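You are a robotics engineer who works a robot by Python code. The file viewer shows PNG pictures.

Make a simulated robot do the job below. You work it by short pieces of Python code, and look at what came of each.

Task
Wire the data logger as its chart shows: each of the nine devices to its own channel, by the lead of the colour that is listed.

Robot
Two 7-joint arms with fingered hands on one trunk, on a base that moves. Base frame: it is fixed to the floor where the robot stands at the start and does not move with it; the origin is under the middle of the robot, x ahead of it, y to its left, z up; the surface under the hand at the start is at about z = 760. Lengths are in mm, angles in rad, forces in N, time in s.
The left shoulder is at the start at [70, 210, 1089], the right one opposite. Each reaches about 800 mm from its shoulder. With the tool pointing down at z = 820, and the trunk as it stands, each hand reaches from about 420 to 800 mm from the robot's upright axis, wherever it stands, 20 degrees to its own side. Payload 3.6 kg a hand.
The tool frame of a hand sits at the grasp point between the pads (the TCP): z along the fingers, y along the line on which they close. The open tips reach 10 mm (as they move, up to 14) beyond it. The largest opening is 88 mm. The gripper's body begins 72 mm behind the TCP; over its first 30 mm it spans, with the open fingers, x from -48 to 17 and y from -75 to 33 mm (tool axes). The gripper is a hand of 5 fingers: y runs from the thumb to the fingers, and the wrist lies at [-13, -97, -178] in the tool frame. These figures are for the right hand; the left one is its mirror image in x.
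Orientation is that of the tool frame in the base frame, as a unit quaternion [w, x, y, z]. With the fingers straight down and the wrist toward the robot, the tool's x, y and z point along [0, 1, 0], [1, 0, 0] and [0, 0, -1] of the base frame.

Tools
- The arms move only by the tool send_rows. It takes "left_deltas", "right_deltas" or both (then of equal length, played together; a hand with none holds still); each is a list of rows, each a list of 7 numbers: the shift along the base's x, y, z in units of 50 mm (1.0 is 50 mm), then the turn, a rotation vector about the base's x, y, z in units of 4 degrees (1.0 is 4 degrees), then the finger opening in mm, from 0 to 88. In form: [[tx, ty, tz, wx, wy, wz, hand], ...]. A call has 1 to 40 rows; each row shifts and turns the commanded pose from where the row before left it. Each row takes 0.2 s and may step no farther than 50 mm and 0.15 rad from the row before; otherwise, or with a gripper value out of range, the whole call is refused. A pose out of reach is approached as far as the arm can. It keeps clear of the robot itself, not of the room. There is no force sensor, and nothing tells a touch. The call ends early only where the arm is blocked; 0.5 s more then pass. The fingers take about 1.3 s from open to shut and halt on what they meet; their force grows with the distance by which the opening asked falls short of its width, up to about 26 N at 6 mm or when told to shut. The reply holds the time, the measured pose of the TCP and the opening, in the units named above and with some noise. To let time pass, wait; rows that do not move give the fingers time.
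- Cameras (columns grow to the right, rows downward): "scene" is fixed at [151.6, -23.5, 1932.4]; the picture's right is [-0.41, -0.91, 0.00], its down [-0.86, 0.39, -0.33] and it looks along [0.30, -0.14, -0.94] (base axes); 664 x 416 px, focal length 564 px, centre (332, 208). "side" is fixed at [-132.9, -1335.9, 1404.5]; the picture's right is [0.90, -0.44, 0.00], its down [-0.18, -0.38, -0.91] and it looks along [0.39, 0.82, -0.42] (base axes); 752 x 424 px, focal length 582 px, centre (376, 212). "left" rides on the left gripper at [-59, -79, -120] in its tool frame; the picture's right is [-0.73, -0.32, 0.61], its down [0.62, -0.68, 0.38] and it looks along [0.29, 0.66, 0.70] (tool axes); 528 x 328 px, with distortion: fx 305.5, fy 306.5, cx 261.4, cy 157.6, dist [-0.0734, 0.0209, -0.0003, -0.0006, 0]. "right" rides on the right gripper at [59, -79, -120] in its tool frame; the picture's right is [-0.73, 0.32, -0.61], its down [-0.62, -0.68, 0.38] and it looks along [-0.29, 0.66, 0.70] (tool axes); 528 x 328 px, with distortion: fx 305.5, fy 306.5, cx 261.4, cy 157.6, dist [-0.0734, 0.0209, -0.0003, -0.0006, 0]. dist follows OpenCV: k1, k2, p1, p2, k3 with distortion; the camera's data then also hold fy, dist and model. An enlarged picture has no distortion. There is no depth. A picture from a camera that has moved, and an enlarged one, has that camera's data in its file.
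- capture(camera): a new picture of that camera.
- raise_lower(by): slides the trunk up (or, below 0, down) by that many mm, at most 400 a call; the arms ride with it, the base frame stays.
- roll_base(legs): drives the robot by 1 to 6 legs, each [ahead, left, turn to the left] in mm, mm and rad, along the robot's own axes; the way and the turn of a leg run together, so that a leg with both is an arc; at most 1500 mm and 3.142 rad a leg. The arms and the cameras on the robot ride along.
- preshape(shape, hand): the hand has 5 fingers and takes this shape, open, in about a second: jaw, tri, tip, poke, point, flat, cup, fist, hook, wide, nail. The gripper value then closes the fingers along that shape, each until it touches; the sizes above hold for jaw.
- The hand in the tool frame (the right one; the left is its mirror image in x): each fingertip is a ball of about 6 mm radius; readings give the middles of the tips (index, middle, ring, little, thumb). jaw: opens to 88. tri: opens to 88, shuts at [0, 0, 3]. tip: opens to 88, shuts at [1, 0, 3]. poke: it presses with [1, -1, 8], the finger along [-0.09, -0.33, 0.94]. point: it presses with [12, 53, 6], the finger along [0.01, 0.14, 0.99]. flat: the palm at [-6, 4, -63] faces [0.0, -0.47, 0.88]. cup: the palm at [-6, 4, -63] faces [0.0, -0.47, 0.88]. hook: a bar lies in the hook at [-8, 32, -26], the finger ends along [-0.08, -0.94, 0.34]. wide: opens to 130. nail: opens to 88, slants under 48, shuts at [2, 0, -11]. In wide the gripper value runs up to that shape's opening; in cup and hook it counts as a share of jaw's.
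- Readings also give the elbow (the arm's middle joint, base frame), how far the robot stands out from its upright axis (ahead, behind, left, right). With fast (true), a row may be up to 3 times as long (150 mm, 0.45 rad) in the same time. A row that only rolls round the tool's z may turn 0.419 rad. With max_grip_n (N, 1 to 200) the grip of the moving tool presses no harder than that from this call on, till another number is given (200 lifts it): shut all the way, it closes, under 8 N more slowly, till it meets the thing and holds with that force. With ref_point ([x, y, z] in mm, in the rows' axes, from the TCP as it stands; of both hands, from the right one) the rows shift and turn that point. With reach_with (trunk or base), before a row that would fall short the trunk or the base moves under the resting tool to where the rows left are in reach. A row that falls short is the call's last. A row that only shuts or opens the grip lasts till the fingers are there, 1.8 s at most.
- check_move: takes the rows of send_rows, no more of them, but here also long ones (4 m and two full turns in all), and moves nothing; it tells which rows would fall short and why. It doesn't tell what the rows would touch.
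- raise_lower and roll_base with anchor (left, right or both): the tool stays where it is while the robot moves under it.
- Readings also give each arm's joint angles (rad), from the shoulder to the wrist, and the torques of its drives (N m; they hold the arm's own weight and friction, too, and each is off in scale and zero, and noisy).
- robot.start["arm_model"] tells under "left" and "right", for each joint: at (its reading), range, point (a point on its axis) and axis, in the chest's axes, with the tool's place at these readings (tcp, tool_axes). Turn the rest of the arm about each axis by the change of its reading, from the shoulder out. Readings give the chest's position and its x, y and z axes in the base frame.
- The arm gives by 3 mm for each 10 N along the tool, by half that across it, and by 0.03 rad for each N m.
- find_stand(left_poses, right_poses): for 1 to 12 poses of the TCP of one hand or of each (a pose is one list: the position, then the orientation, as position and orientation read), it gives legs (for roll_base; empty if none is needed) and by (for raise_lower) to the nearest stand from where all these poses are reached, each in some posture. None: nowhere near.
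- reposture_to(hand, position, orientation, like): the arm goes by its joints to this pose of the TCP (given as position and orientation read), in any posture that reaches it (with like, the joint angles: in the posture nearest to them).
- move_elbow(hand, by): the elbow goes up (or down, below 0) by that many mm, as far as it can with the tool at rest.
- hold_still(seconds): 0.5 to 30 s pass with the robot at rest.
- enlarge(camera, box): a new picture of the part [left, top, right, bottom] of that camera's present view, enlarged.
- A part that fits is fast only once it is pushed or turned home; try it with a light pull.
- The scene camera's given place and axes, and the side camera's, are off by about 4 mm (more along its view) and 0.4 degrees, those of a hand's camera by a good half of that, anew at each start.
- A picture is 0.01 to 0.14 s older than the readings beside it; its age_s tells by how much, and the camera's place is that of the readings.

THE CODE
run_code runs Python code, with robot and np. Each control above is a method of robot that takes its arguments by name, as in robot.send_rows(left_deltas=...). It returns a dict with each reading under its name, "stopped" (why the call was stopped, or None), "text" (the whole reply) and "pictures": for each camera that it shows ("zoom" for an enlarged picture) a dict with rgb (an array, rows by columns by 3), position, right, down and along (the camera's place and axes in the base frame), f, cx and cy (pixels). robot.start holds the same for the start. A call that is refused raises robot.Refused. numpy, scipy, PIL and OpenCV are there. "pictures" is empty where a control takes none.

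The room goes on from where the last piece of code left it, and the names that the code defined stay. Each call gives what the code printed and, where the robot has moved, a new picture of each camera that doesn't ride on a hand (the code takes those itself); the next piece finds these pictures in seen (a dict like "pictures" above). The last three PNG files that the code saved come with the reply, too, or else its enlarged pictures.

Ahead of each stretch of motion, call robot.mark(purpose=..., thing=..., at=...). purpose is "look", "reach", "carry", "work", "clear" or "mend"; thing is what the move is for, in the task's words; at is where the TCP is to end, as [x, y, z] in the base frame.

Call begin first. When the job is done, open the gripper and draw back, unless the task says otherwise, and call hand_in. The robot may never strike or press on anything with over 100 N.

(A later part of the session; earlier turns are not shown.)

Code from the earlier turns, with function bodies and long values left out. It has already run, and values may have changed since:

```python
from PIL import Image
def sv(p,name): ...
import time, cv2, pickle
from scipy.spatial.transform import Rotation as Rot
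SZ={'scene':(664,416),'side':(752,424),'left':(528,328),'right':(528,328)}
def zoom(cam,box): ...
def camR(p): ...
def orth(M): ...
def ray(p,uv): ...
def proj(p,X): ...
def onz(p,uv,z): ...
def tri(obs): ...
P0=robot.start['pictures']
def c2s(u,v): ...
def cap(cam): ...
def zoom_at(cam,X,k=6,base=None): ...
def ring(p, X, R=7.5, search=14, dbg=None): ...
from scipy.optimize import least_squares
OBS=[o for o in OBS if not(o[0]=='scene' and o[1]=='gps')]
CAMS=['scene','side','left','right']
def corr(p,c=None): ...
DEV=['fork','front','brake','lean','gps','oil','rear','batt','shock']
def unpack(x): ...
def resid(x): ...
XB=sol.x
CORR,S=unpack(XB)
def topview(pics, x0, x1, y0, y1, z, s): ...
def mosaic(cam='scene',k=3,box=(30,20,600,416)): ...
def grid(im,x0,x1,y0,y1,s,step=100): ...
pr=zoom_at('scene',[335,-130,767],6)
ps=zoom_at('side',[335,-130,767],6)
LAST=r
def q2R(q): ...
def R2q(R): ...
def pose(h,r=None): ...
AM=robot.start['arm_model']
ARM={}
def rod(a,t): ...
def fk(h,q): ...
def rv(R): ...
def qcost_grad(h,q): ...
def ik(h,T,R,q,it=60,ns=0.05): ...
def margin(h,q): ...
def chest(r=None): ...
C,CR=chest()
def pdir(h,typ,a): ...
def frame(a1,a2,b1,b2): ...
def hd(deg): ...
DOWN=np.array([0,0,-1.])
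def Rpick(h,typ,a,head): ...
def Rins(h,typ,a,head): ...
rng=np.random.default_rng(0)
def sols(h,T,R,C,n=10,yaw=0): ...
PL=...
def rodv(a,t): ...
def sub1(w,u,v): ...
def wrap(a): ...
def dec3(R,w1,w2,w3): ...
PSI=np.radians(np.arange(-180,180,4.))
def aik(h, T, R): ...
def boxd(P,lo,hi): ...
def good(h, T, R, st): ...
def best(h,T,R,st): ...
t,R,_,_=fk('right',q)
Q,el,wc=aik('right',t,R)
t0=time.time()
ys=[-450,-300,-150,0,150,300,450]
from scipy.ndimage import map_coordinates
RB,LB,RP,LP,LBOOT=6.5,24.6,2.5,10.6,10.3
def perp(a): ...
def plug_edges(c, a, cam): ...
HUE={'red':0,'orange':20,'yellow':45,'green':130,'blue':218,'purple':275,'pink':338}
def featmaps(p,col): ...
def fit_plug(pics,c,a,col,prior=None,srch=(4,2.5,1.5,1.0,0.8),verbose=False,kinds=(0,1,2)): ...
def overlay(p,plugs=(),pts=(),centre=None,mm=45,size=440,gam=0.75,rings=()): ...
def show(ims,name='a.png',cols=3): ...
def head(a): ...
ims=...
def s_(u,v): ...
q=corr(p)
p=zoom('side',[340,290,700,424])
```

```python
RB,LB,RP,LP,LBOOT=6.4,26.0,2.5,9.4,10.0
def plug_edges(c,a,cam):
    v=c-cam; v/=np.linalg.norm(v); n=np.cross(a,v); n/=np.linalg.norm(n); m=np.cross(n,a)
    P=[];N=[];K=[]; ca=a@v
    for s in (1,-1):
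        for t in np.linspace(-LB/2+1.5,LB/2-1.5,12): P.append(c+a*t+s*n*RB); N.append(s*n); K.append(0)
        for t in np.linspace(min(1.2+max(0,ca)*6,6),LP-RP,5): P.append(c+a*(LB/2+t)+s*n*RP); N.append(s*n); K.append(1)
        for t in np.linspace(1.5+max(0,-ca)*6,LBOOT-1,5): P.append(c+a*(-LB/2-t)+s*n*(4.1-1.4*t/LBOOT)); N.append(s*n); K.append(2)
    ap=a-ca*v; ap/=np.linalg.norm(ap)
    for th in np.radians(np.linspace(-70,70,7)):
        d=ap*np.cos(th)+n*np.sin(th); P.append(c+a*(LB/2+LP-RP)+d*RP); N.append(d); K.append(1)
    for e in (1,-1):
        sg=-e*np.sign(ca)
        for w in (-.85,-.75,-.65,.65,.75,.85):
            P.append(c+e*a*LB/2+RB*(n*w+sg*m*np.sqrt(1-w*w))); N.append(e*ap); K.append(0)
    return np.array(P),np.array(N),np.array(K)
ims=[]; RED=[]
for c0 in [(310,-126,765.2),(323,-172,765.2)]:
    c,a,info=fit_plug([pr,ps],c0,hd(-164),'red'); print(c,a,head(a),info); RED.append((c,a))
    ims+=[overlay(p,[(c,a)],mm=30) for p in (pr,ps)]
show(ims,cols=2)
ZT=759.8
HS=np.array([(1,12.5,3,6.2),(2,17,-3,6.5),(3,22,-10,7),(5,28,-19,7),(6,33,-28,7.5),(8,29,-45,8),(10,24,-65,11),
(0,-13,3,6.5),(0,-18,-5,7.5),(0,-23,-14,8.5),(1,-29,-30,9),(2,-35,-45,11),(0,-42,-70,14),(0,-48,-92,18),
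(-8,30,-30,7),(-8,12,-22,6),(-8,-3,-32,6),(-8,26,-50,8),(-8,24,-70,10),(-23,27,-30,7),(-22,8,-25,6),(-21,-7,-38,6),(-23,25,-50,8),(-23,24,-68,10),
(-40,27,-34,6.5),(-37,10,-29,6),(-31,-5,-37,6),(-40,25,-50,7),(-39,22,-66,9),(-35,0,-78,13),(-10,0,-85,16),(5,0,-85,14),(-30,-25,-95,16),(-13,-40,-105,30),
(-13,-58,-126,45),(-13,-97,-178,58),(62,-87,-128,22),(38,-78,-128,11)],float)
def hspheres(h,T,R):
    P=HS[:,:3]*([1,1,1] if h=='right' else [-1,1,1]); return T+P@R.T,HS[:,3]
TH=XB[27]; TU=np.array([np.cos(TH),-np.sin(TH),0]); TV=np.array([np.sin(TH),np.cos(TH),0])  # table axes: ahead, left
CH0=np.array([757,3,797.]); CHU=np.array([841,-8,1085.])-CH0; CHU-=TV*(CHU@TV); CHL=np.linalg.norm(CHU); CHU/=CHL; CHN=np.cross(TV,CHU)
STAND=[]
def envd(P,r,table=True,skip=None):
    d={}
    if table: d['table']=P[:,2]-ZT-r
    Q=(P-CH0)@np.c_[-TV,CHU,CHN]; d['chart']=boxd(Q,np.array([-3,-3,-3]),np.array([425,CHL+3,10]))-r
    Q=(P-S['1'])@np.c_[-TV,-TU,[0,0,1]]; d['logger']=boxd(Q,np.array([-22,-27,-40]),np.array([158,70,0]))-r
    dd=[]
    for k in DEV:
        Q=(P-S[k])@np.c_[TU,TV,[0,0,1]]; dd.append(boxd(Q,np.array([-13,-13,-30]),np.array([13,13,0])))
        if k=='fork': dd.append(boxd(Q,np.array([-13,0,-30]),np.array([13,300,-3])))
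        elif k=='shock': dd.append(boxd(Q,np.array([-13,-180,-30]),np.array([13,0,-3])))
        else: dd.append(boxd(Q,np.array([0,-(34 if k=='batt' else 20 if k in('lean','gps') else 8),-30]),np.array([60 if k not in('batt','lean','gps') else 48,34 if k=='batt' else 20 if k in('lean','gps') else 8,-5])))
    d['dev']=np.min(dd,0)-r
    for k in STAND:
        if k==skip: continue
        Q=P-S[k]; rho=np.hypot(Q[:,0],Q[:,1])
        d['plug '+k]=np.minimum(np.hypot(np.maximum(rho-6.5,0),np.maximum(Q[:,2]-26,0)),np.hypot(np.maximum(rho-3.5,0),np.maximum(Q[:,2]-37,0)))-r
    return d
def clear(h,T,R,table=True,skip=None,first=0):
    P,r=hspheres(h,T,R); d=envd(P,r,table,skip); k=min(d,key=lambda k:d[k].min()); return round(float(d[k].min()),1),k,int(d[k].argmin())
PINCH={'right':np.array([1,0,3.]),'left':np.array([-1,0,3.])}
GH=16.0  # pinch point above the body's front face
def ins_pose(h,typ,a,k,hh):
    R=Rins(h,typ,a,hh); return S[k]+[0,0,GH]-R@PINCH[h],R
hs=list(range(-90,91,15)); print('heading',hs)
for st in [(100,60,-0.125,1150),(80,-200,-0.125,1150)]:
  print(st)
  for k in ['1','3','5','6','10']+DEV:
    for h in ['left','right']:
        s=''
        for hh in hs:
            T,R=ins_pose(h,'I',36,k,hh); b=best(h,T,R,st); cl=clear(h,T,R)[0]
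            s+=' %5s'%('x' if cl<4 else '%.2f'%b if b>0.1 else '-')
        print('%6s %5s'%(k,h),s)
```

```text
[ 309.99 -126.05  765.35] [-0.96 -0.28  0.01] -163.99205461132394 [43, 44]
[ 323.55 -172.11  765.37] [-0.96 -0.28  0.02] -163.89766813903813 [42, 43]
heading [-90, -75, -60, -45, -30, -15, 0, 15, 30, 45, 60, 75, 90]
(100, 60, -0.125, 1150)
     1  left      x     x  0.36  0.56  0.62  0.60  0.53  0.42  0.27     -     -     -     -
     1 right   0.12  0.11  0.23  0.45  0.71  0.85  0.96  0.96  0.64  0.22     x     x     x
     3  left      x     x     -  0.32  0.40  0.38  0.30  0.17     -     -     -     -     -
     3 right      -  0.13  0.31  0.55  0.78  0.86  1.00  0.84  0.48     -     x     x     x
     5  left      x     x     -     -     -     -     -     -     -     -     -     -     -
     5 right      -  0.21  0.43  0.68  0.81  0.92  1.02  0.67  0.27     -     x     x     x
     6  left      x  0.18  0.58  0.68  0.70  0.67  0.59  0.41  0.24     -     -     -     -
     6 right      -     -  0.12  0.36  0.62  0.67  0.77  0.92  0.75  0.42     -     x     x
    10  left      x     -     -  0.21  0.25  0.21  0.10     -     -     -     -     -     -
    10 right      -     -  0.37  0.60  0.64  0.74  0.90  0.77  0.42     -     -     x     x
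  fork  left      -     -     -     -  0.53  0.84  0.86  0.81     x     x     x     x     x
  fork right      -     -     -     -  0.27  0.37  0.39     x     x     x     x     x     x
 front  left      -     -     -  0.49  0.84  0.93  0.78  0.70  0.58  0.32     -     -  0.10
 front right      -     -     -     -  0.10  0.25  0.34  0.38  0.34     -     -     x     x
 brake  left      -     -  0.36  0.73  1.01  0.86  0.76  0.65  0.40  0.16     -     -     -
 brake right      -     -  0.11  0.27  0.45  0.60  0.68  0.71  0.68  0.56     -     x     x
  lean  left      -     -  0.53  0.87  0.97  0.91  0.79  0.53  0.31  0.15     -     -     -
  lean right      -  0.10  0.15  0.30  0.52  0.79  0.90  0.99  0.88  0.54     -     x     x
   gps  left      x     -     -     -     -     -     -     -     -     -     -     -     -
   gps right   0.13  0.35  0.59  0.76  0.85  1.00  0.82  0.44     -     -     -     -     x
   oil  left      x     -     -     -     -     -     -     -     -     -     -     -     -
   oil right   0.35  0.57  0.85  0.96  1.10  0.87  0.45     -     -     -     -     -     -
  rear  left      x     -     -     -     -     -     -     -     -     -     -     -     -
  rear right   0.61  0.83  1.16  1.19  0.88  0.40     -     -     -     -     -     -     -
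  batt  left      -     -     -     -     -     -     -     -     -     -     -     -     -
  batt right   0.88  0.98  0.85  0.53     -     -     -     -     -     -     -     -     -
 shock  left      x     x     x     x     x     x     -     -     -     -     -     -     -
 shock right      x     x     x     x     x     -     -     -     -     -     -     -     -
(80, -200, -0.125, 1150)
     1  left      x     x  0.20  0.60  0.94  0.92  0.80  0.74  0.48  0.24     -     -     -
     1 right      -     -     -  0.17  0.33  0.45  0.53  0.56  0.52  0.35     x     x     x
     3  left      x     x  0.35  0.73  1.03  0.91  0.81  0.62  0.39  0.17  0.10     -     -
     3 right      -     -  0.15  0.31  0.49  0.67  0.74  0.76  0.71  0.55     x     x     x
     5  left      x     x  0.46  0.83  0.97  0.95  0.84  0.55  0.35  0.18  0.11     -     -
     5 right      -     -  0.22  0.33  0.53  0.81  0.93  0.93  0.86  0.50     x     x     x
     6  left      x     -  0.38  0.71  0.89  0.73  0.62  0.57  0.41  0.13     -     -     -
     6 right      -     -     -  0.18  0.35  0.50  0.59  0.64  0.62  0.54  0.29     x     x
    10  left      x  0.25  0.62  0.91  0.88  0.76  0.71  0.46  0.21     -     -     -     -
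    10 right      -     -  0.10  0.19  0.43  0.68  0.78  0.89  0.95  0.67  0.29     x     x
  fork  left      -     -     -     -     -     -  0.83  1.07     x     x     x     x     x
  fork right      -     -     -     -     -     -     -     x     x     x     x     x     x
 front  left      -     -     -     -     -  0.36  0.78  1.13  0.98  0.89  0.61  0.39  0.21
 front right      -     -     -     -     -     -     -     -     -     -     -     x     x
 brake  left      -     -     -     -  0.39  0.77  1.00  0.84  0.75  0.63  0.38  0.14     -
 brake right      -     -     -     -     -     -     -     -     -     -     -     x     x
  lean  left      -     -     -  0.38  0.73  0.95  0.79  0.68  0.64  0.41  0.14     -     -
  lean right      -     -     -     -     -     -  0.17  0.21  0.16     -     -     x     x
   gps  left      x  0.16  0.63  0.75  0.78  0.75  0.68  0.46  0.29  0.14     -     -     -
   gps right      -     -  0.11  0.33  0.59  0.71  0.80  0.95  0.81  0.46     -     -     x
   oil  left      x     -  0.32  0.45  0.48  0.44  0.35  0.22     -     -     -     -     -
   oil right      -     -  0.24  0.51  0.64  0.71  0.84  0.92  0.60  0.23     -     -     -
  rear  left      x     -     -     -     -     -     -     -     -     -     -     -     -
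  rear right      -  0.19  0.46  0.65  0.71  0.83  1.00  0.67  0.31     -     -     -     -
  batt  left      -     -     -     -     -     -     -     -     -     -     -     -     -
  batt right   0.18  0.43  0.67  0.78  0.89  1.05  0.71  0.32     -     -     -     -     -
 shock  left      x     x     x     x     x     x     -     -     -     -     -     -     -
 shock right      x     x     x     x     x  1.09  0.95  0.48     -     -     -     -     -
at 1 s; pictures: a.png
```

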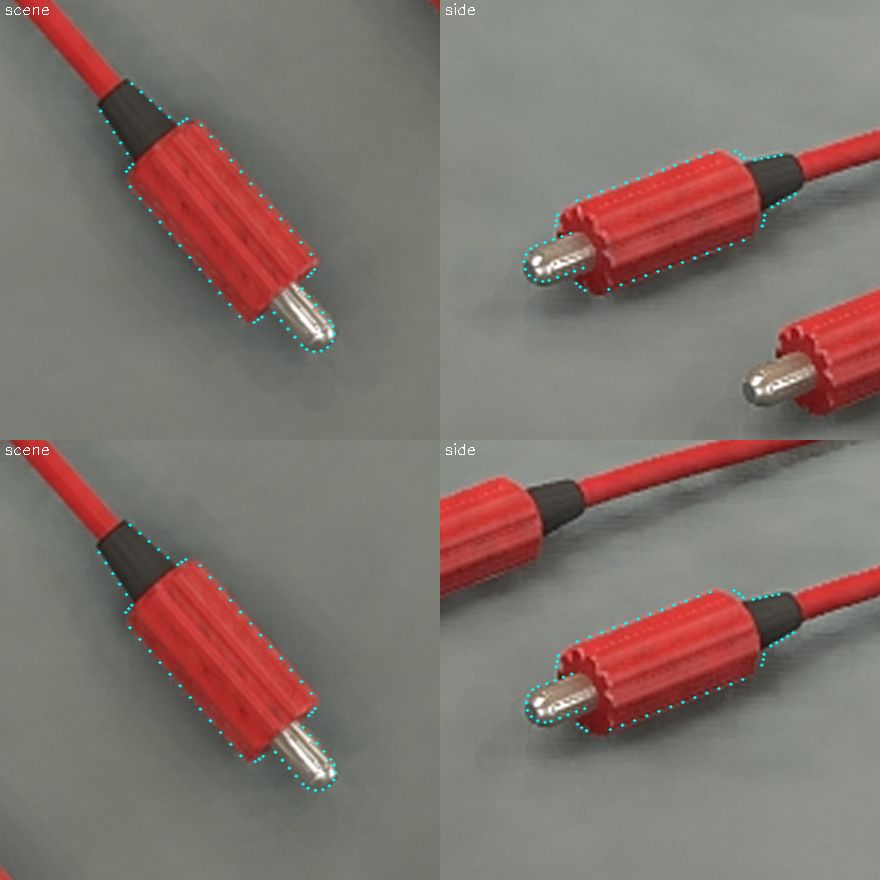

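```python
for st0 in [(90,-120,0),(90,-180,0),(90,-180,-0.125),(90,-240,0),(120,-200,0.1)]:
    print(st0,' z=1040 1100 1160 1220 1280')
    for k,h,typ in [('red','left','I'),('red','right','I'),('white','left','I'),('white','right','I'),('yellow','right','I'),('yellow','right','L'),('pink','right','I'),('blue','left','I'),('orange','left','I'),('green','left','I'),('black','left','L'),('purple','left','I')]:
        xy,hh=PL[k]
        print('%7s %5s %s'%(k,h,typ),' '.join('%5.2f'%best(h,np.r_[xy,766],Rpick(h,typ,36 if typ=='I' else 48,hh),(*st0,z)) for z in (1040,1100,1160,1220,1280)))
    for k,h in [('fork','left'),('front','left'),('oil','left'),('batt','right'),('shock','right'),('brake','right')]:
        print('%7s %5s  '%(k,h),' '.join('%5.2f'%max(best(h,*ins_pose(h,'I',36,k,hh),(*st0,z)) for hh in (-30,-15,0,15) if clear(h,*ins_pose(h,'I',36,k,hh))[0]>4) for z in (1040,1100,1160,1220,1280)))
r=robot.check_move(right_deltas=[[0,0,-1,0,0,0,30]]*2+[[0,0,0,0,0,2,30]]*30); print(r)
```

```text
(90, -120, 0)  z=1040 1100 1160 1220 1280
    red  left I  0.22  0.34  0.50  0.69  0.85
    red right I  0.40  0.52  0.53  0.55  0.55
  white  left I  0.20  0.23  0.24  0.21  0.15
  white right I  0.31  0.10  0.22  0.31  0.36
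 yellow right I  0.30  0.29  0.27  0.29  0.30
 yellow right L -1.00 -1.00  0.20  0.36  0.42
   pink right I -1.00 -1.00  0.18  0.39  0.62
   blue  left I -1.00  0.03  0.22  0.42  0.66
 orange  left I  0.10  0.23  0.40  0.59  0.82
  green  left I  0.61  0.72  0.78  0.82  0.89
  black  left L  0.07  0.09  0.10  0.14  0.20
 purple  left I  0.43  0.43  0.53  0.66 -1.00
   fork  left    1.05  1.04  0.96  0.75 -1.00
  front  left    0.94  1.02  1.03  1.20  1.02
    oil  left    0.08  0.02 -1.00 -1.00 -1.00
   batt right    0.84  0.85  1.08  1.10  0.92
  shock right    1.06  1.14  1.16  0.93  0.52
  brake right    0.41  0.37  0.31  0.17 -1.00
(90, -180, 0)  z=1040 1100 1160 1220 1280
    red  left I  0.16  0.28  0.44  0.64  0.84
    red right I  0.50  0.58  0.56  0.58  0.56
  white  left I  0.38  0.41  0.44  0.42  0.37
  white right I  0.20  0.22  0.28  0.36  0.39
 yellow right I  0.23  0.16  0.14  0.15  0.19
 yellow right L -1.00 -1.00  0.13  0.30  0.38
   pink right I -1.00 -1.00  0.15  0.36  0.60
   blue  left I -1.00  0.03  0.22  0.43  0.66
 orange  left I  0.24  0.36  0.52  0.71  0.83
  green  left I  0.60  0.64  0.73  0.79  0.72
  black  left L  0.19  0.19  0.21  0.25  0.32
 purple  left I  0.53  0.55  0.63  0.43 -1.00
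   fork  left    1.08  1.13  0.97  0.68 -1.00
  front  left    0.90  1.00  1.15  1.13  0.83
    oil  left    0.31  0.28  0.22  0.10 -1.00
   batt right    0.81  0.91  1.01  1.05  1.18
  shock right    0.97  1.04  1.19  1.08  0.77
  brake right    0.19  0.13  0.01 -1.00 -1.00
(90, -180, -0.125)  z=1040 1100 1160 1220 1280
    red  left I  0.07  0.20  0.37  0.56  0.79
    red right I  0.53  0.56  0.54  0.51  0.48
  white  left I  0.47  0.52  0.54  0.52  0.47
  white right I  0.18  0.23  0.27  0.31  0.34
 yellow right I  0.15  0.05  0.07  0.10  0.14
 yellow right L -1.00 -1.00  0.15  0.37  0.46
   pink right I -1.00  0.00  0.19  0.40  0.64
   blue  left I -1.00 -1.00  0.17  0.39  0.62
 orange  left I  0.21  0.34  0.49  0.69  0.85
  green  left I  0.67  0.63  0.81  0.82  0.75
  black  left L  0.29  0.29  0.30  0.33  0.37
 purple  left I  0.49  0.51  0.61  0.72 -1.00
   fork  left    1.07  1.18  1.13  0.90  0.46
  front  left    0.85  0.92  1.06  1.16  0.95
    oil  left    0.50  0.47  0.41  0.32  0.13
   batt right    0.87  0.97  1.02  1.12  1.11
  shock right    1.06  1.13  1.13  0.93  0.51
  brake right   -1.00 -1.00 -1.00 -1.00 -1.00
(90, -240, 0)  z=1040 1100 1160 1220 1280
    red  left I  0.13  0.26  0.42  0.62  0.81
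    red right I  0.59  0.59  0.57  0.53  0.47
  white  left I  0.36  0.47  0.62  0.61  0.57
  white right I  0.21  0.32  0.38  0.42  0.43
 yellow right I  0.15  0.04  0.05  0.15  0.21
 yellow right L -1.00 -1.00  0.10  0.28  0.35
   pink right I -1.00 -1.00  0.16  0.38  0.61
   blue  left I -1.00  0.09  0.26  0.47  0.70
 orange  left I  0.41  0.53  0.65  0.67  0.66
  green  left I  0.55  0.60  0.64  0.61  0.50
  black  left L  0.32  0.32  0.34  0.39  0.47
 purple  left I  0.64  0.71  0.61 -1.00 -1.00
   fork  left    1.06  1.05  0.86  0.50 -1.00
  front  left    1.00  1.05  1.03  0.91  0.48
    oil  left    0.52  0.49  0.44  0.36  0.22
   batt right    0.80  0.87  0.86  1.03  1.11
  shock right    1.01  1.10  1.11  1.15  0.89
  brake right   -1.00 -1.00 -1.00 -1.00 -1.00
(120, -200, 0.1)  z=1040 1100 1160 1220 1280
    red  left I  0.12  0.25  0.41  0.60  0.82
    red right I  0.37  0.49  0.64  0.63  0.65
  white  left I  0.32  0.38  0.43  0.43  0.39
  white right I  0.06  0.20  0.36  0.46  0.47
 yellow right I  0.08  0.21  0.17  0.17  0.26
 yellow right L -1.00 -1.00  0.01  0.11  0.23
   pink right I -1.00 -1.00  0.08  0.30  0.55
   blue  left I -1.00  0.02  0.21  0.42  0.65
 orange  left I  0.26  0.38  0.54  0.73  0.77
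  green  left I  0.57  0.61  0.75  0.75  0.69
  black  left L  0.16  0.17  0.19  0.22  0.29
 purple  left I  0.54  0.56  0.64  0.50 -1.00
   fork  left    1.07  1.08  1.00  0.74 -1.00
  front  left    0.90  1.00  1.15  1.12  0.83
    oil  left    0.28  0.26  0.21  0.12 -1.00
   batt right    0.73  0.73  0.86  0.92  1.02
  shock right    0.85  0.95  1.09  1.12  1.12
  brake right    0.32  0.28  0.21  0.05 -1.00
{'stopped': None, 'text': 'right hand would fall short: row 19, 20, 21, 22, 23, 24, 25, 26, 27, 28, 29, 30, 31, 32 (row 19: joint 5, 6 at its end (1 is at the shoulder); short by 2.0 mm and 0.122 rad; the last pose is in reach with the trunk moved by 150.0 mm; with reach_with the robot looks for a place from which the rows are in reach)\nright fingertips at the last pose, as now bent (base frame): [[472.0, -317.0, 912.0], [491.0, -268.0, 949.0], [482.0, -258.0, 956.0], [474.0, -252.0, 961.0], [521.0, -231.0, 913.0]]', 'right hand would fall short': 'row 19, 20, 21, 22, 23, 24, 25, 26, 27, 28, 29, 30, 31, 32 (row 19: joint 5, 6 at its end (1 is at the shoulder); short by 2.0 mm and 0.122 rad; the last pose is in reach with the trunk moved by 150.0 mm; with reach_with the robot looks for a place from which the rows are in reach)', 'right fingertips at the last pose, as now bent (base frame)': [[472.0, -317.0, 912.0], [491.0, -268.0, 949.0], [482.0, -258.0, 956.0], [474.0, -252.0, 961.0], [521.0, -231.0, 913.0]], 'pictures': {}}
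at 1 s; pictures: scene, side
```

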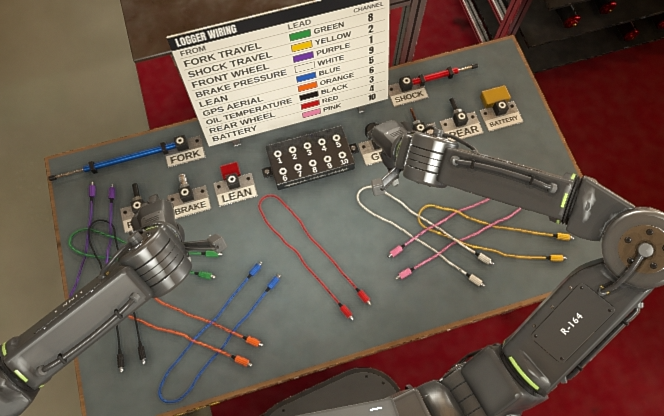

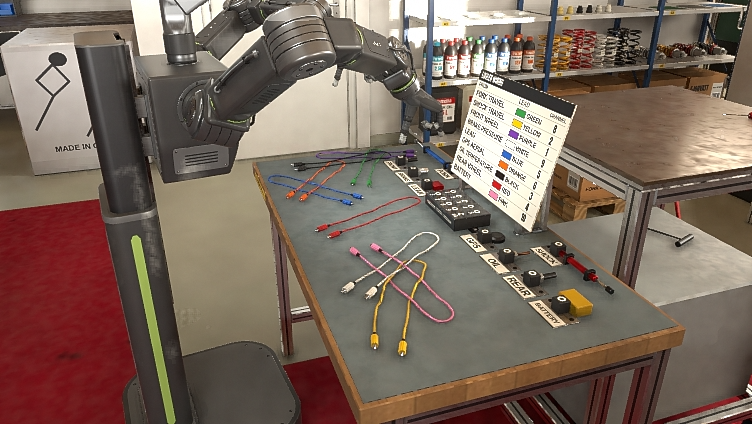

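```python
ZP=765.4
def flat(c,a): return [(c[2]-ZP)/0.5,a[2]/0.02]
G0={'red':[((310,-126),-164),((323.5,-172),-164)],'white':[((294,-440),-152),((261,-402),-152)],'yellow':[((267,-620),-118),((232,-583),-113)],'pink':[((385,-278),100),((333,-273),95)],
'blue':[((468,13),-65),((428,-12),-62)],'orange':[((332,70),-137),((305,105),-139)],'green':[((538,85),-114),((502,115),-122)],'black':[((406,327),170),((403,283),172)],'purple':[((782,278),-15),((758,240),-18)]}
PLUG={}; ims=[]
for col,L in G0.items():
    for i,(xy,hh) in enumerate(L):
        c=np.r_[xy,ZP]; pics=[zoom_at('scene',c),zoom_at('side',c)]
        c,a,info=fit_plug(pics,c,hd(hh),col,prior=flat,srch=(5,3,2,1.2,0.8)); PLUG[col,i]=(c,a); print(col,i,c,round(head(a),1),info)
        ims+=[overlay(p,[(c,a)],mm=30,size=220) for p in pics]
show(ims,cols=6)
```

```text
red 0 [ 310.03 -126.14  765.4 ] -163.7 [47, 40]
red 1 [ 323.52 -172.11  765.38] -164.0 [45, 46]
white 0 [ 292.25 -441.85  766.47] -147.2 [44, 44]
white 1 [ 259.6  -402.42  765.44] -150.1 [55, 42]
yellow 0 [ 265.85 -621.89  765.16] -122.7 [39, 34]
yellow 1 [ 231.47 -583.31  765.32] -114.4 [32, 28]
pink 0 [ 383.79 -277.63  765.81] 101.4 [39, 31]
pink 1 [ 332.7  -272.92  765.6 ] 94.5 [40, 32]
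blue 0 [468.33  13.36 765.49] -62.7 [55, 46]
blue 1 [426.77 -11.47 765.23] -61.5 [57, 49]
orange 0 [331.48  70.9  766.06] -136.9 [37, 32]
orange 1 [305.07 105.44 765.73] -137.3 [36, 34]
green 0 [537.32  84.13 765.46] -116.6 [44, 40]
green 1 [500.26 113.6  765.71] -125.4 [52, 43]
black 0 [404.91 327.15 765.18] 167.3 [23, 32]
black 1 [402.2  283.65 765.54] 173.3 [23, 16]
purple 0 [779.93 278.74 765.61] -17.7 [40, 38]
purple 1 [757.11 239.46 766.42] -20.2 [41, 29]
at 1 s; pictures: a.png
```

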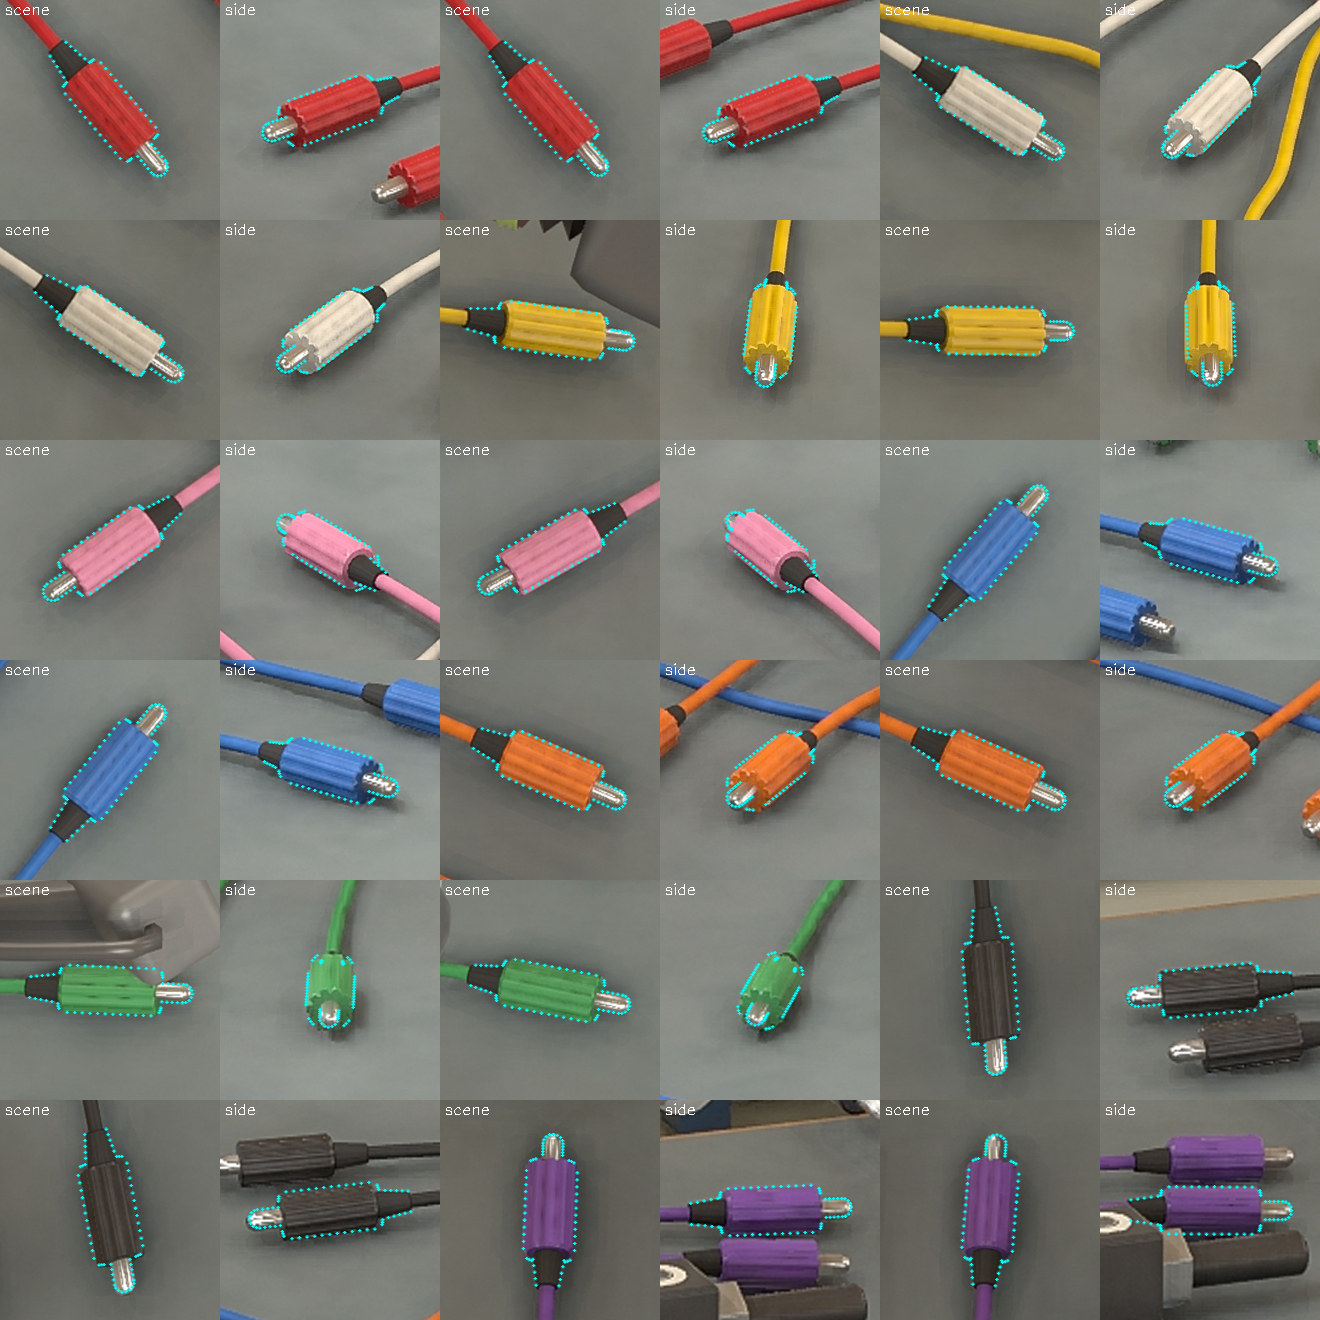

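```python
def brief(r):
    print('t',r['time'],'stopped',r['stopped'])
    for h in ('left','right'): print(h,r[h+'_position'],r[h+'_gripper_width'],r[h+'_joint angles'],'m=%.2f'%margin(h,np.array(r[h+'_joint angles'])))
    print('base',r['robot x, y, heading'],'chest',r['chest position'])
robot.mark(purpose='reach',thing='plug of the red lead',at=[310,-126,767])
LAST=robot.roll_base(legs=[[88,-185,-0.125]]); brief(LAST)
LAST=robot.raise_lower(by=120); brief(LAST)
LAST=robot.preshape(shape='tip',hand='left'); print(LAST['text'])
show([cap('left')['rgb'],cap('right')['rgb']],cols=2)
```

```text
t 2.9 stopped None
left [579.5, -153.2, 1062.5] 88.0 [2.128, 0.689, -1.726, 2.0, 1.419, -1.41, 1.328] m=0.00
right [535.4, -525.2, 1013.6] 88.0 [-0.372, 2.208, 0.436, 2.086, 1.545, -0.836, 0.976] m=0.36
base [71.7, -190.3, -0.122] chest [76.9, -194.3, 1093.1]
t 5.0 stopped None
left [579.1, -153.3, 1181.4] 88.0 [2.129, 0.689, -1.726, 1.998, 1.421, -1.408, 1.328] m=0.01
right [535.3, -523.7, 1132.8] 88.0 [-0.372, 2.206, 0.436, 2.086, 1.543, -0.836, 0.976] m=0.36
base [71.7, -190.2, -0.122] chest [77.5, -192.2, 1212.5]
time: 5.8
left_position: [579.0, -152.1, 1181.8]
left_orientation: [-0.001, 0.748, 0.664, 0.0]
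left_gripper_width: 85.9
left_shape: tip
left_fingertips: [[-0.1, 48.4, 2.0], [8.2, -3.7, -37.9], [20.5, -5.2, -43.3], [30.9, -8.3, -46.3], [0.3, -49.4, 0.5]]
left_joint angles: [2.131, 0.689, -1.726, 1.998, 1.421, -1.41, 1.328]
left_joint torques: [15.73, -1.35, 5.13, -2.39, -0.63, -0.04, -0.03]
left_elbow: [407.0, 154.7, 1343.4]
right_position: [535.9, -524.3, 1133.4]
right_orientation: [-0.001, 0.749, 0.663, 0.0]
right_gripper_width: 88.0
right_shape: tip
right_fingertips: [[0.4, 48.4, 1.4], [-7.2, -3.8, -38.9], [-20.4, -6.1, -46.3], [-30.5, -7.4, -52.0], [-0.1, -49.6, 0.3]]
right_joint angles: [-0.372, 2.206, 0.436, 2.086, 1.545, -0.838, 0.974]
right_joint torques: [11.43, 9.17, 4.65, -2.92, -0.32, 0.34, -0.07]
right_elbow: [182.5, -659.6, 1378.4]
trunk travel left (down, up): [-745.0, 195.0]
robot x, y, heading: [71.7, -190.2, -0.122]
stands out: [554.0, 267.0, 448.0, 530.0]
chest position: [77.4, -192.1, 1212.4]
chest axes: [[0.9928, -0.1199, -0.0024], [0.1199, 0.9928, 0.0005], [0.0024, -0.0008, 1.0]]
at 6 s; pictures: scene, side, a.png
```

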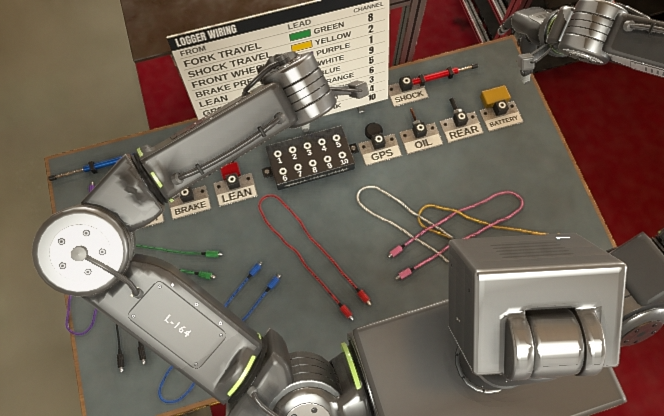

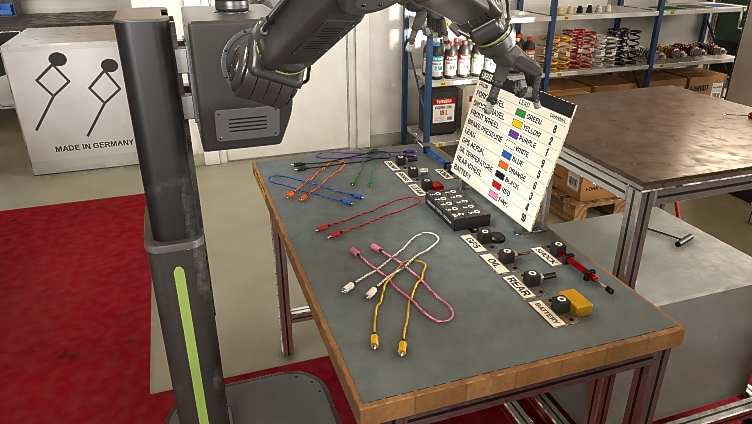

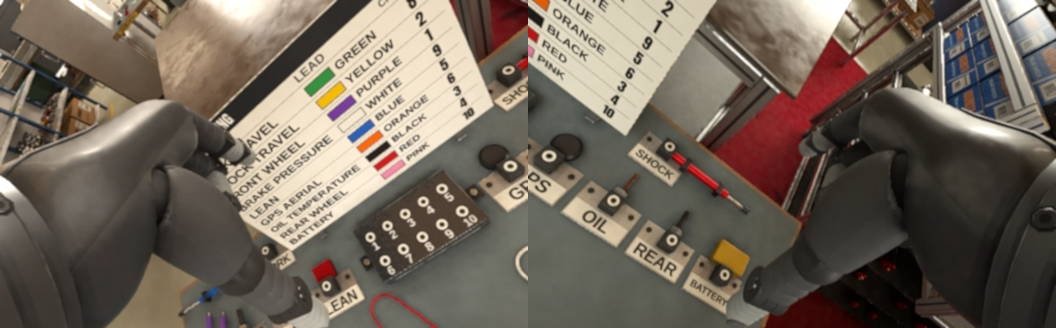

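```python
OB=[(cam,k,dict(p,cam=cam,shot=(cam,0)),uv) for cam,k,p,uv in OBS]
def nopic(p): return {a:v for a,v in p.items() if a!='rgb' and not isinstance(a,tuple)}
def look_sockets(cam,keys=None,search=6,minel=12,verbose=True):
    base=P0[cam] if cam in('scene','side') else cap(cam); out=[]
    for k in (keys or S):
        if k in STAND: continue
        X=S[k]; v=X-base['position']; 
        if v@base['along']<50 or -v[2]/np.linalg.norm(v)<np.sin(np.radians(minel)) or (v@base['along'])/np.linalg.norm(v)<0.68: continue
        uv=proj(corr(base),X); W,H=SZ[cam]
        if not(12<uv[0]<W-12 and 12<uv[1]<H-12): continue
        p=zoom_at(cam,X,6 if cam in('scene','side') else 4,base); q=corr(p)
        b=ring(q,X,R=7.6,search=search)
        if b is not None and b[3]>0.8 and abs(b[2]-7.65)<0.4:
            pp=nopic(p); pp['shot']=(cam,LAST['time'] if cam in('left','right') else 0); OB.append((cam,k,pp,b[1])); out.append((k,np.round(b[4]-X[:2],1).tolist()))
    if verbose: print(cam,out)
    return out
def bundle(verbose=True):
    global CORR,S,XB,SHOT
    shots=sorted({o[2]['shot'] for o in OB if o[0] in('left','right')}); n0=47
    def res(x):
        C,Sx=unpack(x); r=[]; so=x[n0:n0+3]
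        for cam,k,p,uv in OB:
            c=C[cam]; X=Sx[k]
            if cam in('left','right'):
                i=shots.index(p['shot']); e=x[n0+3+6*i:n0+9+6*i]; c=c+np.r_[e[:3],e[3:]/1000]
                if p['shot'][1]==0: X=X+[so[0]-so[2]*X[1]/1000,so[1]+so[2]*X[0]/1000,0]
            q=corr(p,c); d=(X-q['position'])@q['along']; r+=list((proj(q,X)-uv)*d/q['f']/0.2)
        r=np.array(r); r=list(np.sign(r)*np.sqrt(4*np.log1p(r*r/4)))
        for i,c in enumerate(CAMS):
            k=1 if i<2 else 0.6
            r+=list(x[6*i:6*i+3]/(np.array([2.5,2.5,5])*k))+list(x[6*i+3:6*i+6]/(4.5*k))
        r+=list(so/[3,3,3]); r+=list((x[n0+3:].reshape(-1,6)/[.4,.4,.4,1.5,1.5,1.5]).ravel())
        return np.array(r)
    x0=np.r_[XB[:n0],np.zeros(3+6*len(shots))]; so=least_squares(res,x0,max_nfev=12); XB=so.x; old=S
    CORR,S=unpack(XB); cov=np.linalg.inv(so.jac.T@so.jac)
    if verbose:
        print('rms',np.sqrt((so.fun**2).mean()).round(2),'S1',S['1'],'+-',np.sqrt(np.diag(cov))[24:27],'shift',S['1']-old['1'],'stand0',XB[n0:n0+3])
        for c in CAMS: print(' ',c,CORR[c][:3],np.degrees(CORR[c][3:]))
        print(' shots',np.abs(XB[n0+3:].reshape(-1,6)).max(0))
look_sockets('left',search=10); look_sockets('right',search=10); look_sockets('scene',['gps','oil'])
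bundle()
```

```text
left [('1', [-0.9, 0.8]), ('2', [-0.8, 0.8]), ('3', [-0.8, 0.8]), ('4', [-0.9, 0.7]), ('5', [-0.9, 0.7]), ('6', [-0.8, 0.9]), ('7', [-0.9, 0.9]), ('8', [-0.9, 0.8]), ('9', [-0.9, 0.8]), ('10', [-0.9, 0.7]), ('fork', [-0.9, 0.8]), ('lean', [-0.8, 0.9]), ('gps', [-1.1, 0.4]), ('shock', [-1.0, 0.3])]
right [('gps', [-1.0, 0.7]), ('oil', [-0.9, 0.7]), ('rear', [-0.8, 0.6]), ('batt', [-0.8, 0.5]), ('shock', [-1.0, 0.8])]
scene [('gps', [-0.1, -0.2]), ('oil', [0.0, -0.0])]
rms 0.3 S1 [ 684.4  -129.08  793.58] +- [1.59 1.25 1.42] shift [-0.84  0.67  0.17] stand0 [ 1.25 -0.27 -0.24]
  scene [-3.45  0.13 -1.79] [ 0.1   0.11 -0.29]
  side [1.22 0.07 2.57] [-0.07  0.08  0.22]
  left [ 0.46 -2.33 -2.93] [ 0.07 -0.04 -0.12]
  right [-1.8   1.12 -2.2 ] [-0.03 -0.2   0.12]
 shots [0.13 0.11 0.11 0.38 0.73 0.44]
at 6 s; pictures: 176_zoom.png, 177_zoom.png, 178_zoom.png
```

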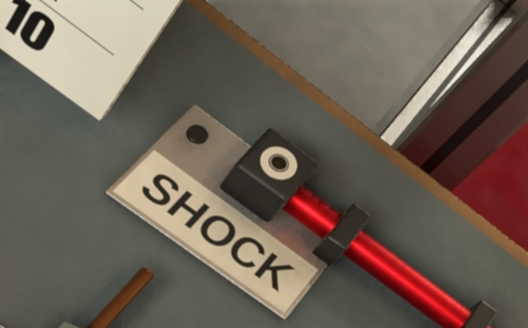

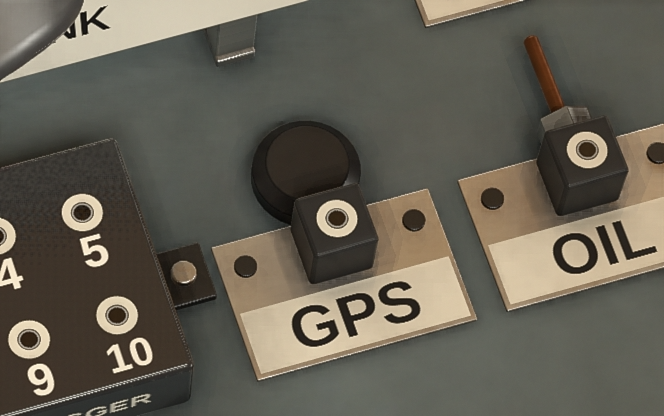

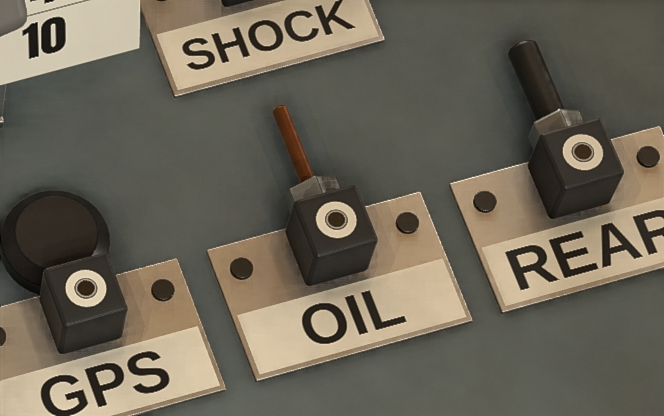

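```python
def stand(r=None):
    r=r or LAST; C,CR=chest(r); return (C[0],C[1],np.arctan2(CR[1,0],CR[0,0]),C[2])
def yhead(h,R):
    a=np.degrees(np.arctan2(R[1,1],R[0,1]))
    if h=='left' and a>150: a-=360
    if h=='right' and a<-150: a+=360
    return a
def Rz(d): return rod([0,0,1],np.radians(d))
def rvm(v): return cv2.Rodrigues(np.array(v,float))[0]
def sstep(s,a=0,b=1):
    x=np.clip((s-a)/(b-a),0,1); return x*x*(3-2*x)
def bez(pts,s):
    from math import comb
    n=len(pts)-1; return sum(comb(n,i)*(1-s)**(n-i)*s**i*np.array(p,float) for i,p in enumerate(pts))
def curve(h,T0,R0,T1,R1,via=(),yw=(0,1),tw=(0,1),dpsi=None,n=200):
    if dpsi is None: dpsi=yhead(h,R1)-yhead(h,R0)
    w=rv(Rz(-dpsi)@R1@R0.T); out=[]
    for s in np.linspace(0,1,n):
        out.append((bez([T0,*via,T1],s),Rz(dpsi*sstep(s,*yw))@rvm(w*sstep(s,*tw))@R0))
    return out
def timed(cv,vmax=42,wmax=0.135,ramp=3,end=None):
    d=np.array([max(np.linalg.norm(b[0]-a[0])/vmax,np.linalg.norm(rv(b[1]@a[1].T))/wmax) for a,b in zip(cv,cv[1:])]); L=np.r_[0,np.cumsum(d)]
    end=end or ramp
    for n in range(1,200):
        v=np.minimum(1,np.minimum((np.arange(n)+0.7)/ramp,(n-np.arange(n)-0.3)/end))
        if v.sum()>=L[-1]: break
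    ss=np.cumsum(v)/v.sum()*L[-1]; out=[]
    for s in ss:
        f=np.interp(s,L,np.arange(len(L))); i=min(int(f),len(cv)-2); f-=i
        out.append((cv[i][0]*(1-f)+cv[i+1][0]*f,rvm(rv(cv[i+1][1]@cv[i][1].T)*f)@cv[i][1]))
    return out
def torows(T,R,poses,grip):
    rows=[]; g=np.broadcast_to(grip,(len(poses),))
    for (T1,R1),gi in zip(poses,g):
        rows.append([float(v) for v in np.r_[(T1-T)/50,np.degrees(rv(R1@R.T))/4,gi]]); T,R=T1,R1
    return rows
def dp(h,poses,q0,st=None,step=0.42,ret=False):
    st=st or stand(); Qp=np.array([q0]); val=np.array([9.]); back=[]; tot=np.array([0.])
    for i,(T,R) in enumerate(poses):
        Q,m,el=good(h,T,R,st)
        if not len(Q): return (-1,i)
        D=np.abs(Q[:,None]-Qp[None]).max(2); cost=np.where(D<step,tot[None]+(D**2)*3,1e9); j=cost.argmin(1)
        tot=cost[np.arange(len(Q)),j]+0.02/(m+0.03)**1.5; val=np.minimum(val[j],m if i>2 else 9)
        if tot.min()>1e8: return (-1,i)
        back.append((Q,j,el,m)); Qp=Q
    j=tot.argmin(); res=(round(float(val[j]),2),round(float(tot[j]),2)); qs=[]
    for Q,jj,el,m in back[::-1]: qs.append(np.r_[Q[j],el[j],m[j]]); j=jj[j]
    return (res,np.array(qs[::-1])) if ret else res
def pathclear(h,poses,skip=None):
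    c=[clear(h,T,R,skip=skip)+(i,) for i,(T,R) in enumerate(poses)]; return min(c)
def qnow(h): return np.array(LAST[h+'_joint angles'])
def chk(**rows):
    n=len(next(iter(rows.values())))
    if n>40:
        return 'more than 40 rows (%d): '%n+chk(**{k:merge(v) for k,v in rows.items()})
    r=robot.check_move(**rows); return '; '.join(l for l in r['text'].split('\n') if 'fingertips' not in l)
def merge(rows):
    out=[]
    for i in range(0,len(rows),2):
        g=np.array(rows[i:i+2]); R=np.eye(3)
        for r in g: R=rvm(np.radians(r[3:6]*4))@R
        out.append([float(v) for v in np.r_[g[:,:3].sum(0),np.degrees(rv(R))/4,g[-1,6]]])
    return out
AI=36.
def pick_pose(h,c,a,typ='I',ang=None,dz=0.6):
    ang=ang or (AI if typ=='I' else 48); R=Rpick(h,typ,ang,head(a)); G=c-hd(head(a))*(GH-LB/2)+[0,0,dz]
    return G-R@PINCH[h],R
h='left'; c,a=PLUG['red',0]; c=c+[-0.8,0.7,0.2]
Tg,Rg=pick_pose(h,c,a); Th=Tg-hd(head(a))*28+[0,0,32]
T0,R0=pose(h)
ps=timed(curve(h,T0,R0,Th,Rg,via=[T0+[-60,10,-120],Th-hd(head(a))*50+[0,0,90]]))
print(len(ps),pathclear(h,ps),clear(h,Tg,Rg)); res=dp(h,ps,qnow(h),ret=True); print(res[0]); print(res[1] if res[0]==-1 else res[1][::2])
print(chk(left_deltas=torows(T0,R0,ps+[(Tg,Rg)],26)))
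```

```text
15 (31.3, 'table', 7, 14) (-0.7, 'table', 7)
(0.07, 5.14)
[[   2.33    0.64   -1.98    2.02    1.51   -1.22    1.36  384.31  147.62 1380.71    0.19]
 [   2.31    0.72   -2.06    2.2     1.37   -1.11    1.47  382.26  168.06 1364.88    0.3 ]
 [   2.12    0.92   -2.08    2.39    1.13   -0.95    1.42  378.14  215.24 1303.23    0.12]
 [   1.79    1.12   -1.99    2.44    1.04   -0.77    1.12  355.39  253.87 1231.49    0.07]
 [   1.37    1.22   -1.77    2.37    1.24   -0.62    0.6   329.65  270.51 1176.77    0.14]
 [   0.89    1.19   -1.45    2.23    1.59   -0.65   -0.01  312.48  268.54 1123.46    0.28]
 [   0.6     1.08   -1.3     2.05    1.74   -0.77   -0.39  302.    251.69 1072.23    0.46]
 [   0.55    1.03   -1.33    2.      1.74   -0.75   -0.46  299.62  244.33 1057.8     0.52]]
every row is in reach
at 6 s; pictures: scene, side
```

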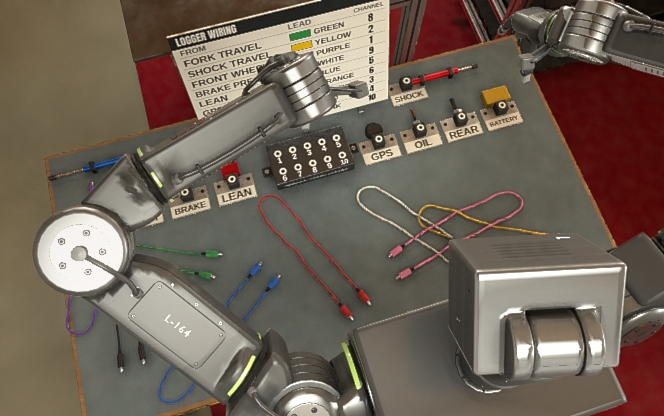

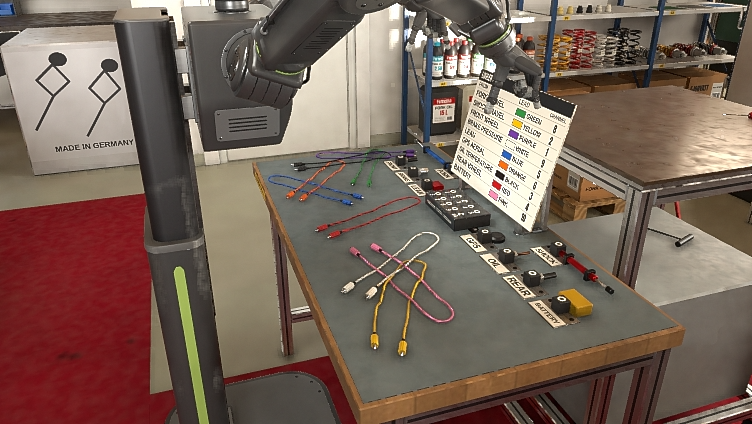

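```python
def send(**kw):
    global LAST
    keys=[k for k in kw if k.endswith('deltas')]; n=len(kw[keys[0]])
    for i in range(0,n,40):
        k2=dict(kw); 
        for k in keys: k2[k]=kw[k][i:i+40]
        LAST=robot.send_rows(**k2)
        if LAST['stopped'] or 'short' in LAST['text']: print('!!',LAST['stopped'],[l for l in LAST['text'].split('\n') if 'short' in l or 'block' in l]); break
    return LAST
def err(h,T,R):
    t,r=pose(h); print(h,'t=%.1f'%LAST['time'],'pos err',t-T,'rot err deg',np.degrees(rv(r@R.T)),'open',LAST[h+'_gripper_width'],'q',qnow(h),'m=%.2f'%margin(h,qnow(h)),'chest z',LAST['chest position'][2])
ps=timed(curve(h,T0,R0,Th,Rg,via=[T0+[-20,-10,-200],Th-hd(head(a))*60+[0,0,60]]))
print(len(ps),pathclear(h,ps),dp(h,ps,qnow(h)))
rows=torows(T0,R0,ps,np.linspace(80,26,len(ps)).clip(26,88)*0+np.interp(np.arange(len(ps)),[0,8],[80,26]))
s=chk(left_deltas=rows); print(s)
if s=='every row is in reach':
    robot.mark(purpose='reach',thing='plug of the red lead',at=Tg.round(0).tolist())
    send(left_deltas=rows); err(h,Th,Rg); print(LAST['left_fingertips'])
    ph=cap('left'); pz=zoom_at('left',c,3,ph); pics=[pz,zoom_at('scene',c),zoom_at('side',c)]
    T,R=pose(h); tips=[T+R@np.array(t) for t in LAST['left_fingertips']]
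    sv(ph,'b.png'); show([overlay(p,[(c,a)],pts=tips,mm=60,centre=c+[0,0,15]) for p in pics])
```

```text
15 (31.3, 'table', 7, 14) (0.18, 3.74)
every row is in reach
left t=9.8 pos err [-0.06 -1.45  1.36] rot err deg [-0.12  0.23 -0.15] open 26.3 q [ 1.13  1.   -2.04  2.    2.08 -0.45 -0.65] m=0.52 chest z 1209.7
[[0.8, 18.2, 3.4], [8.3, -2.8, -39.8], [21.2, -6.5, -47.0], [30.9, -7.2, -52.0], [-0.2, -20.1, 3.0]]
at 10 s; pictures: scene, side, b.png, a.png
```

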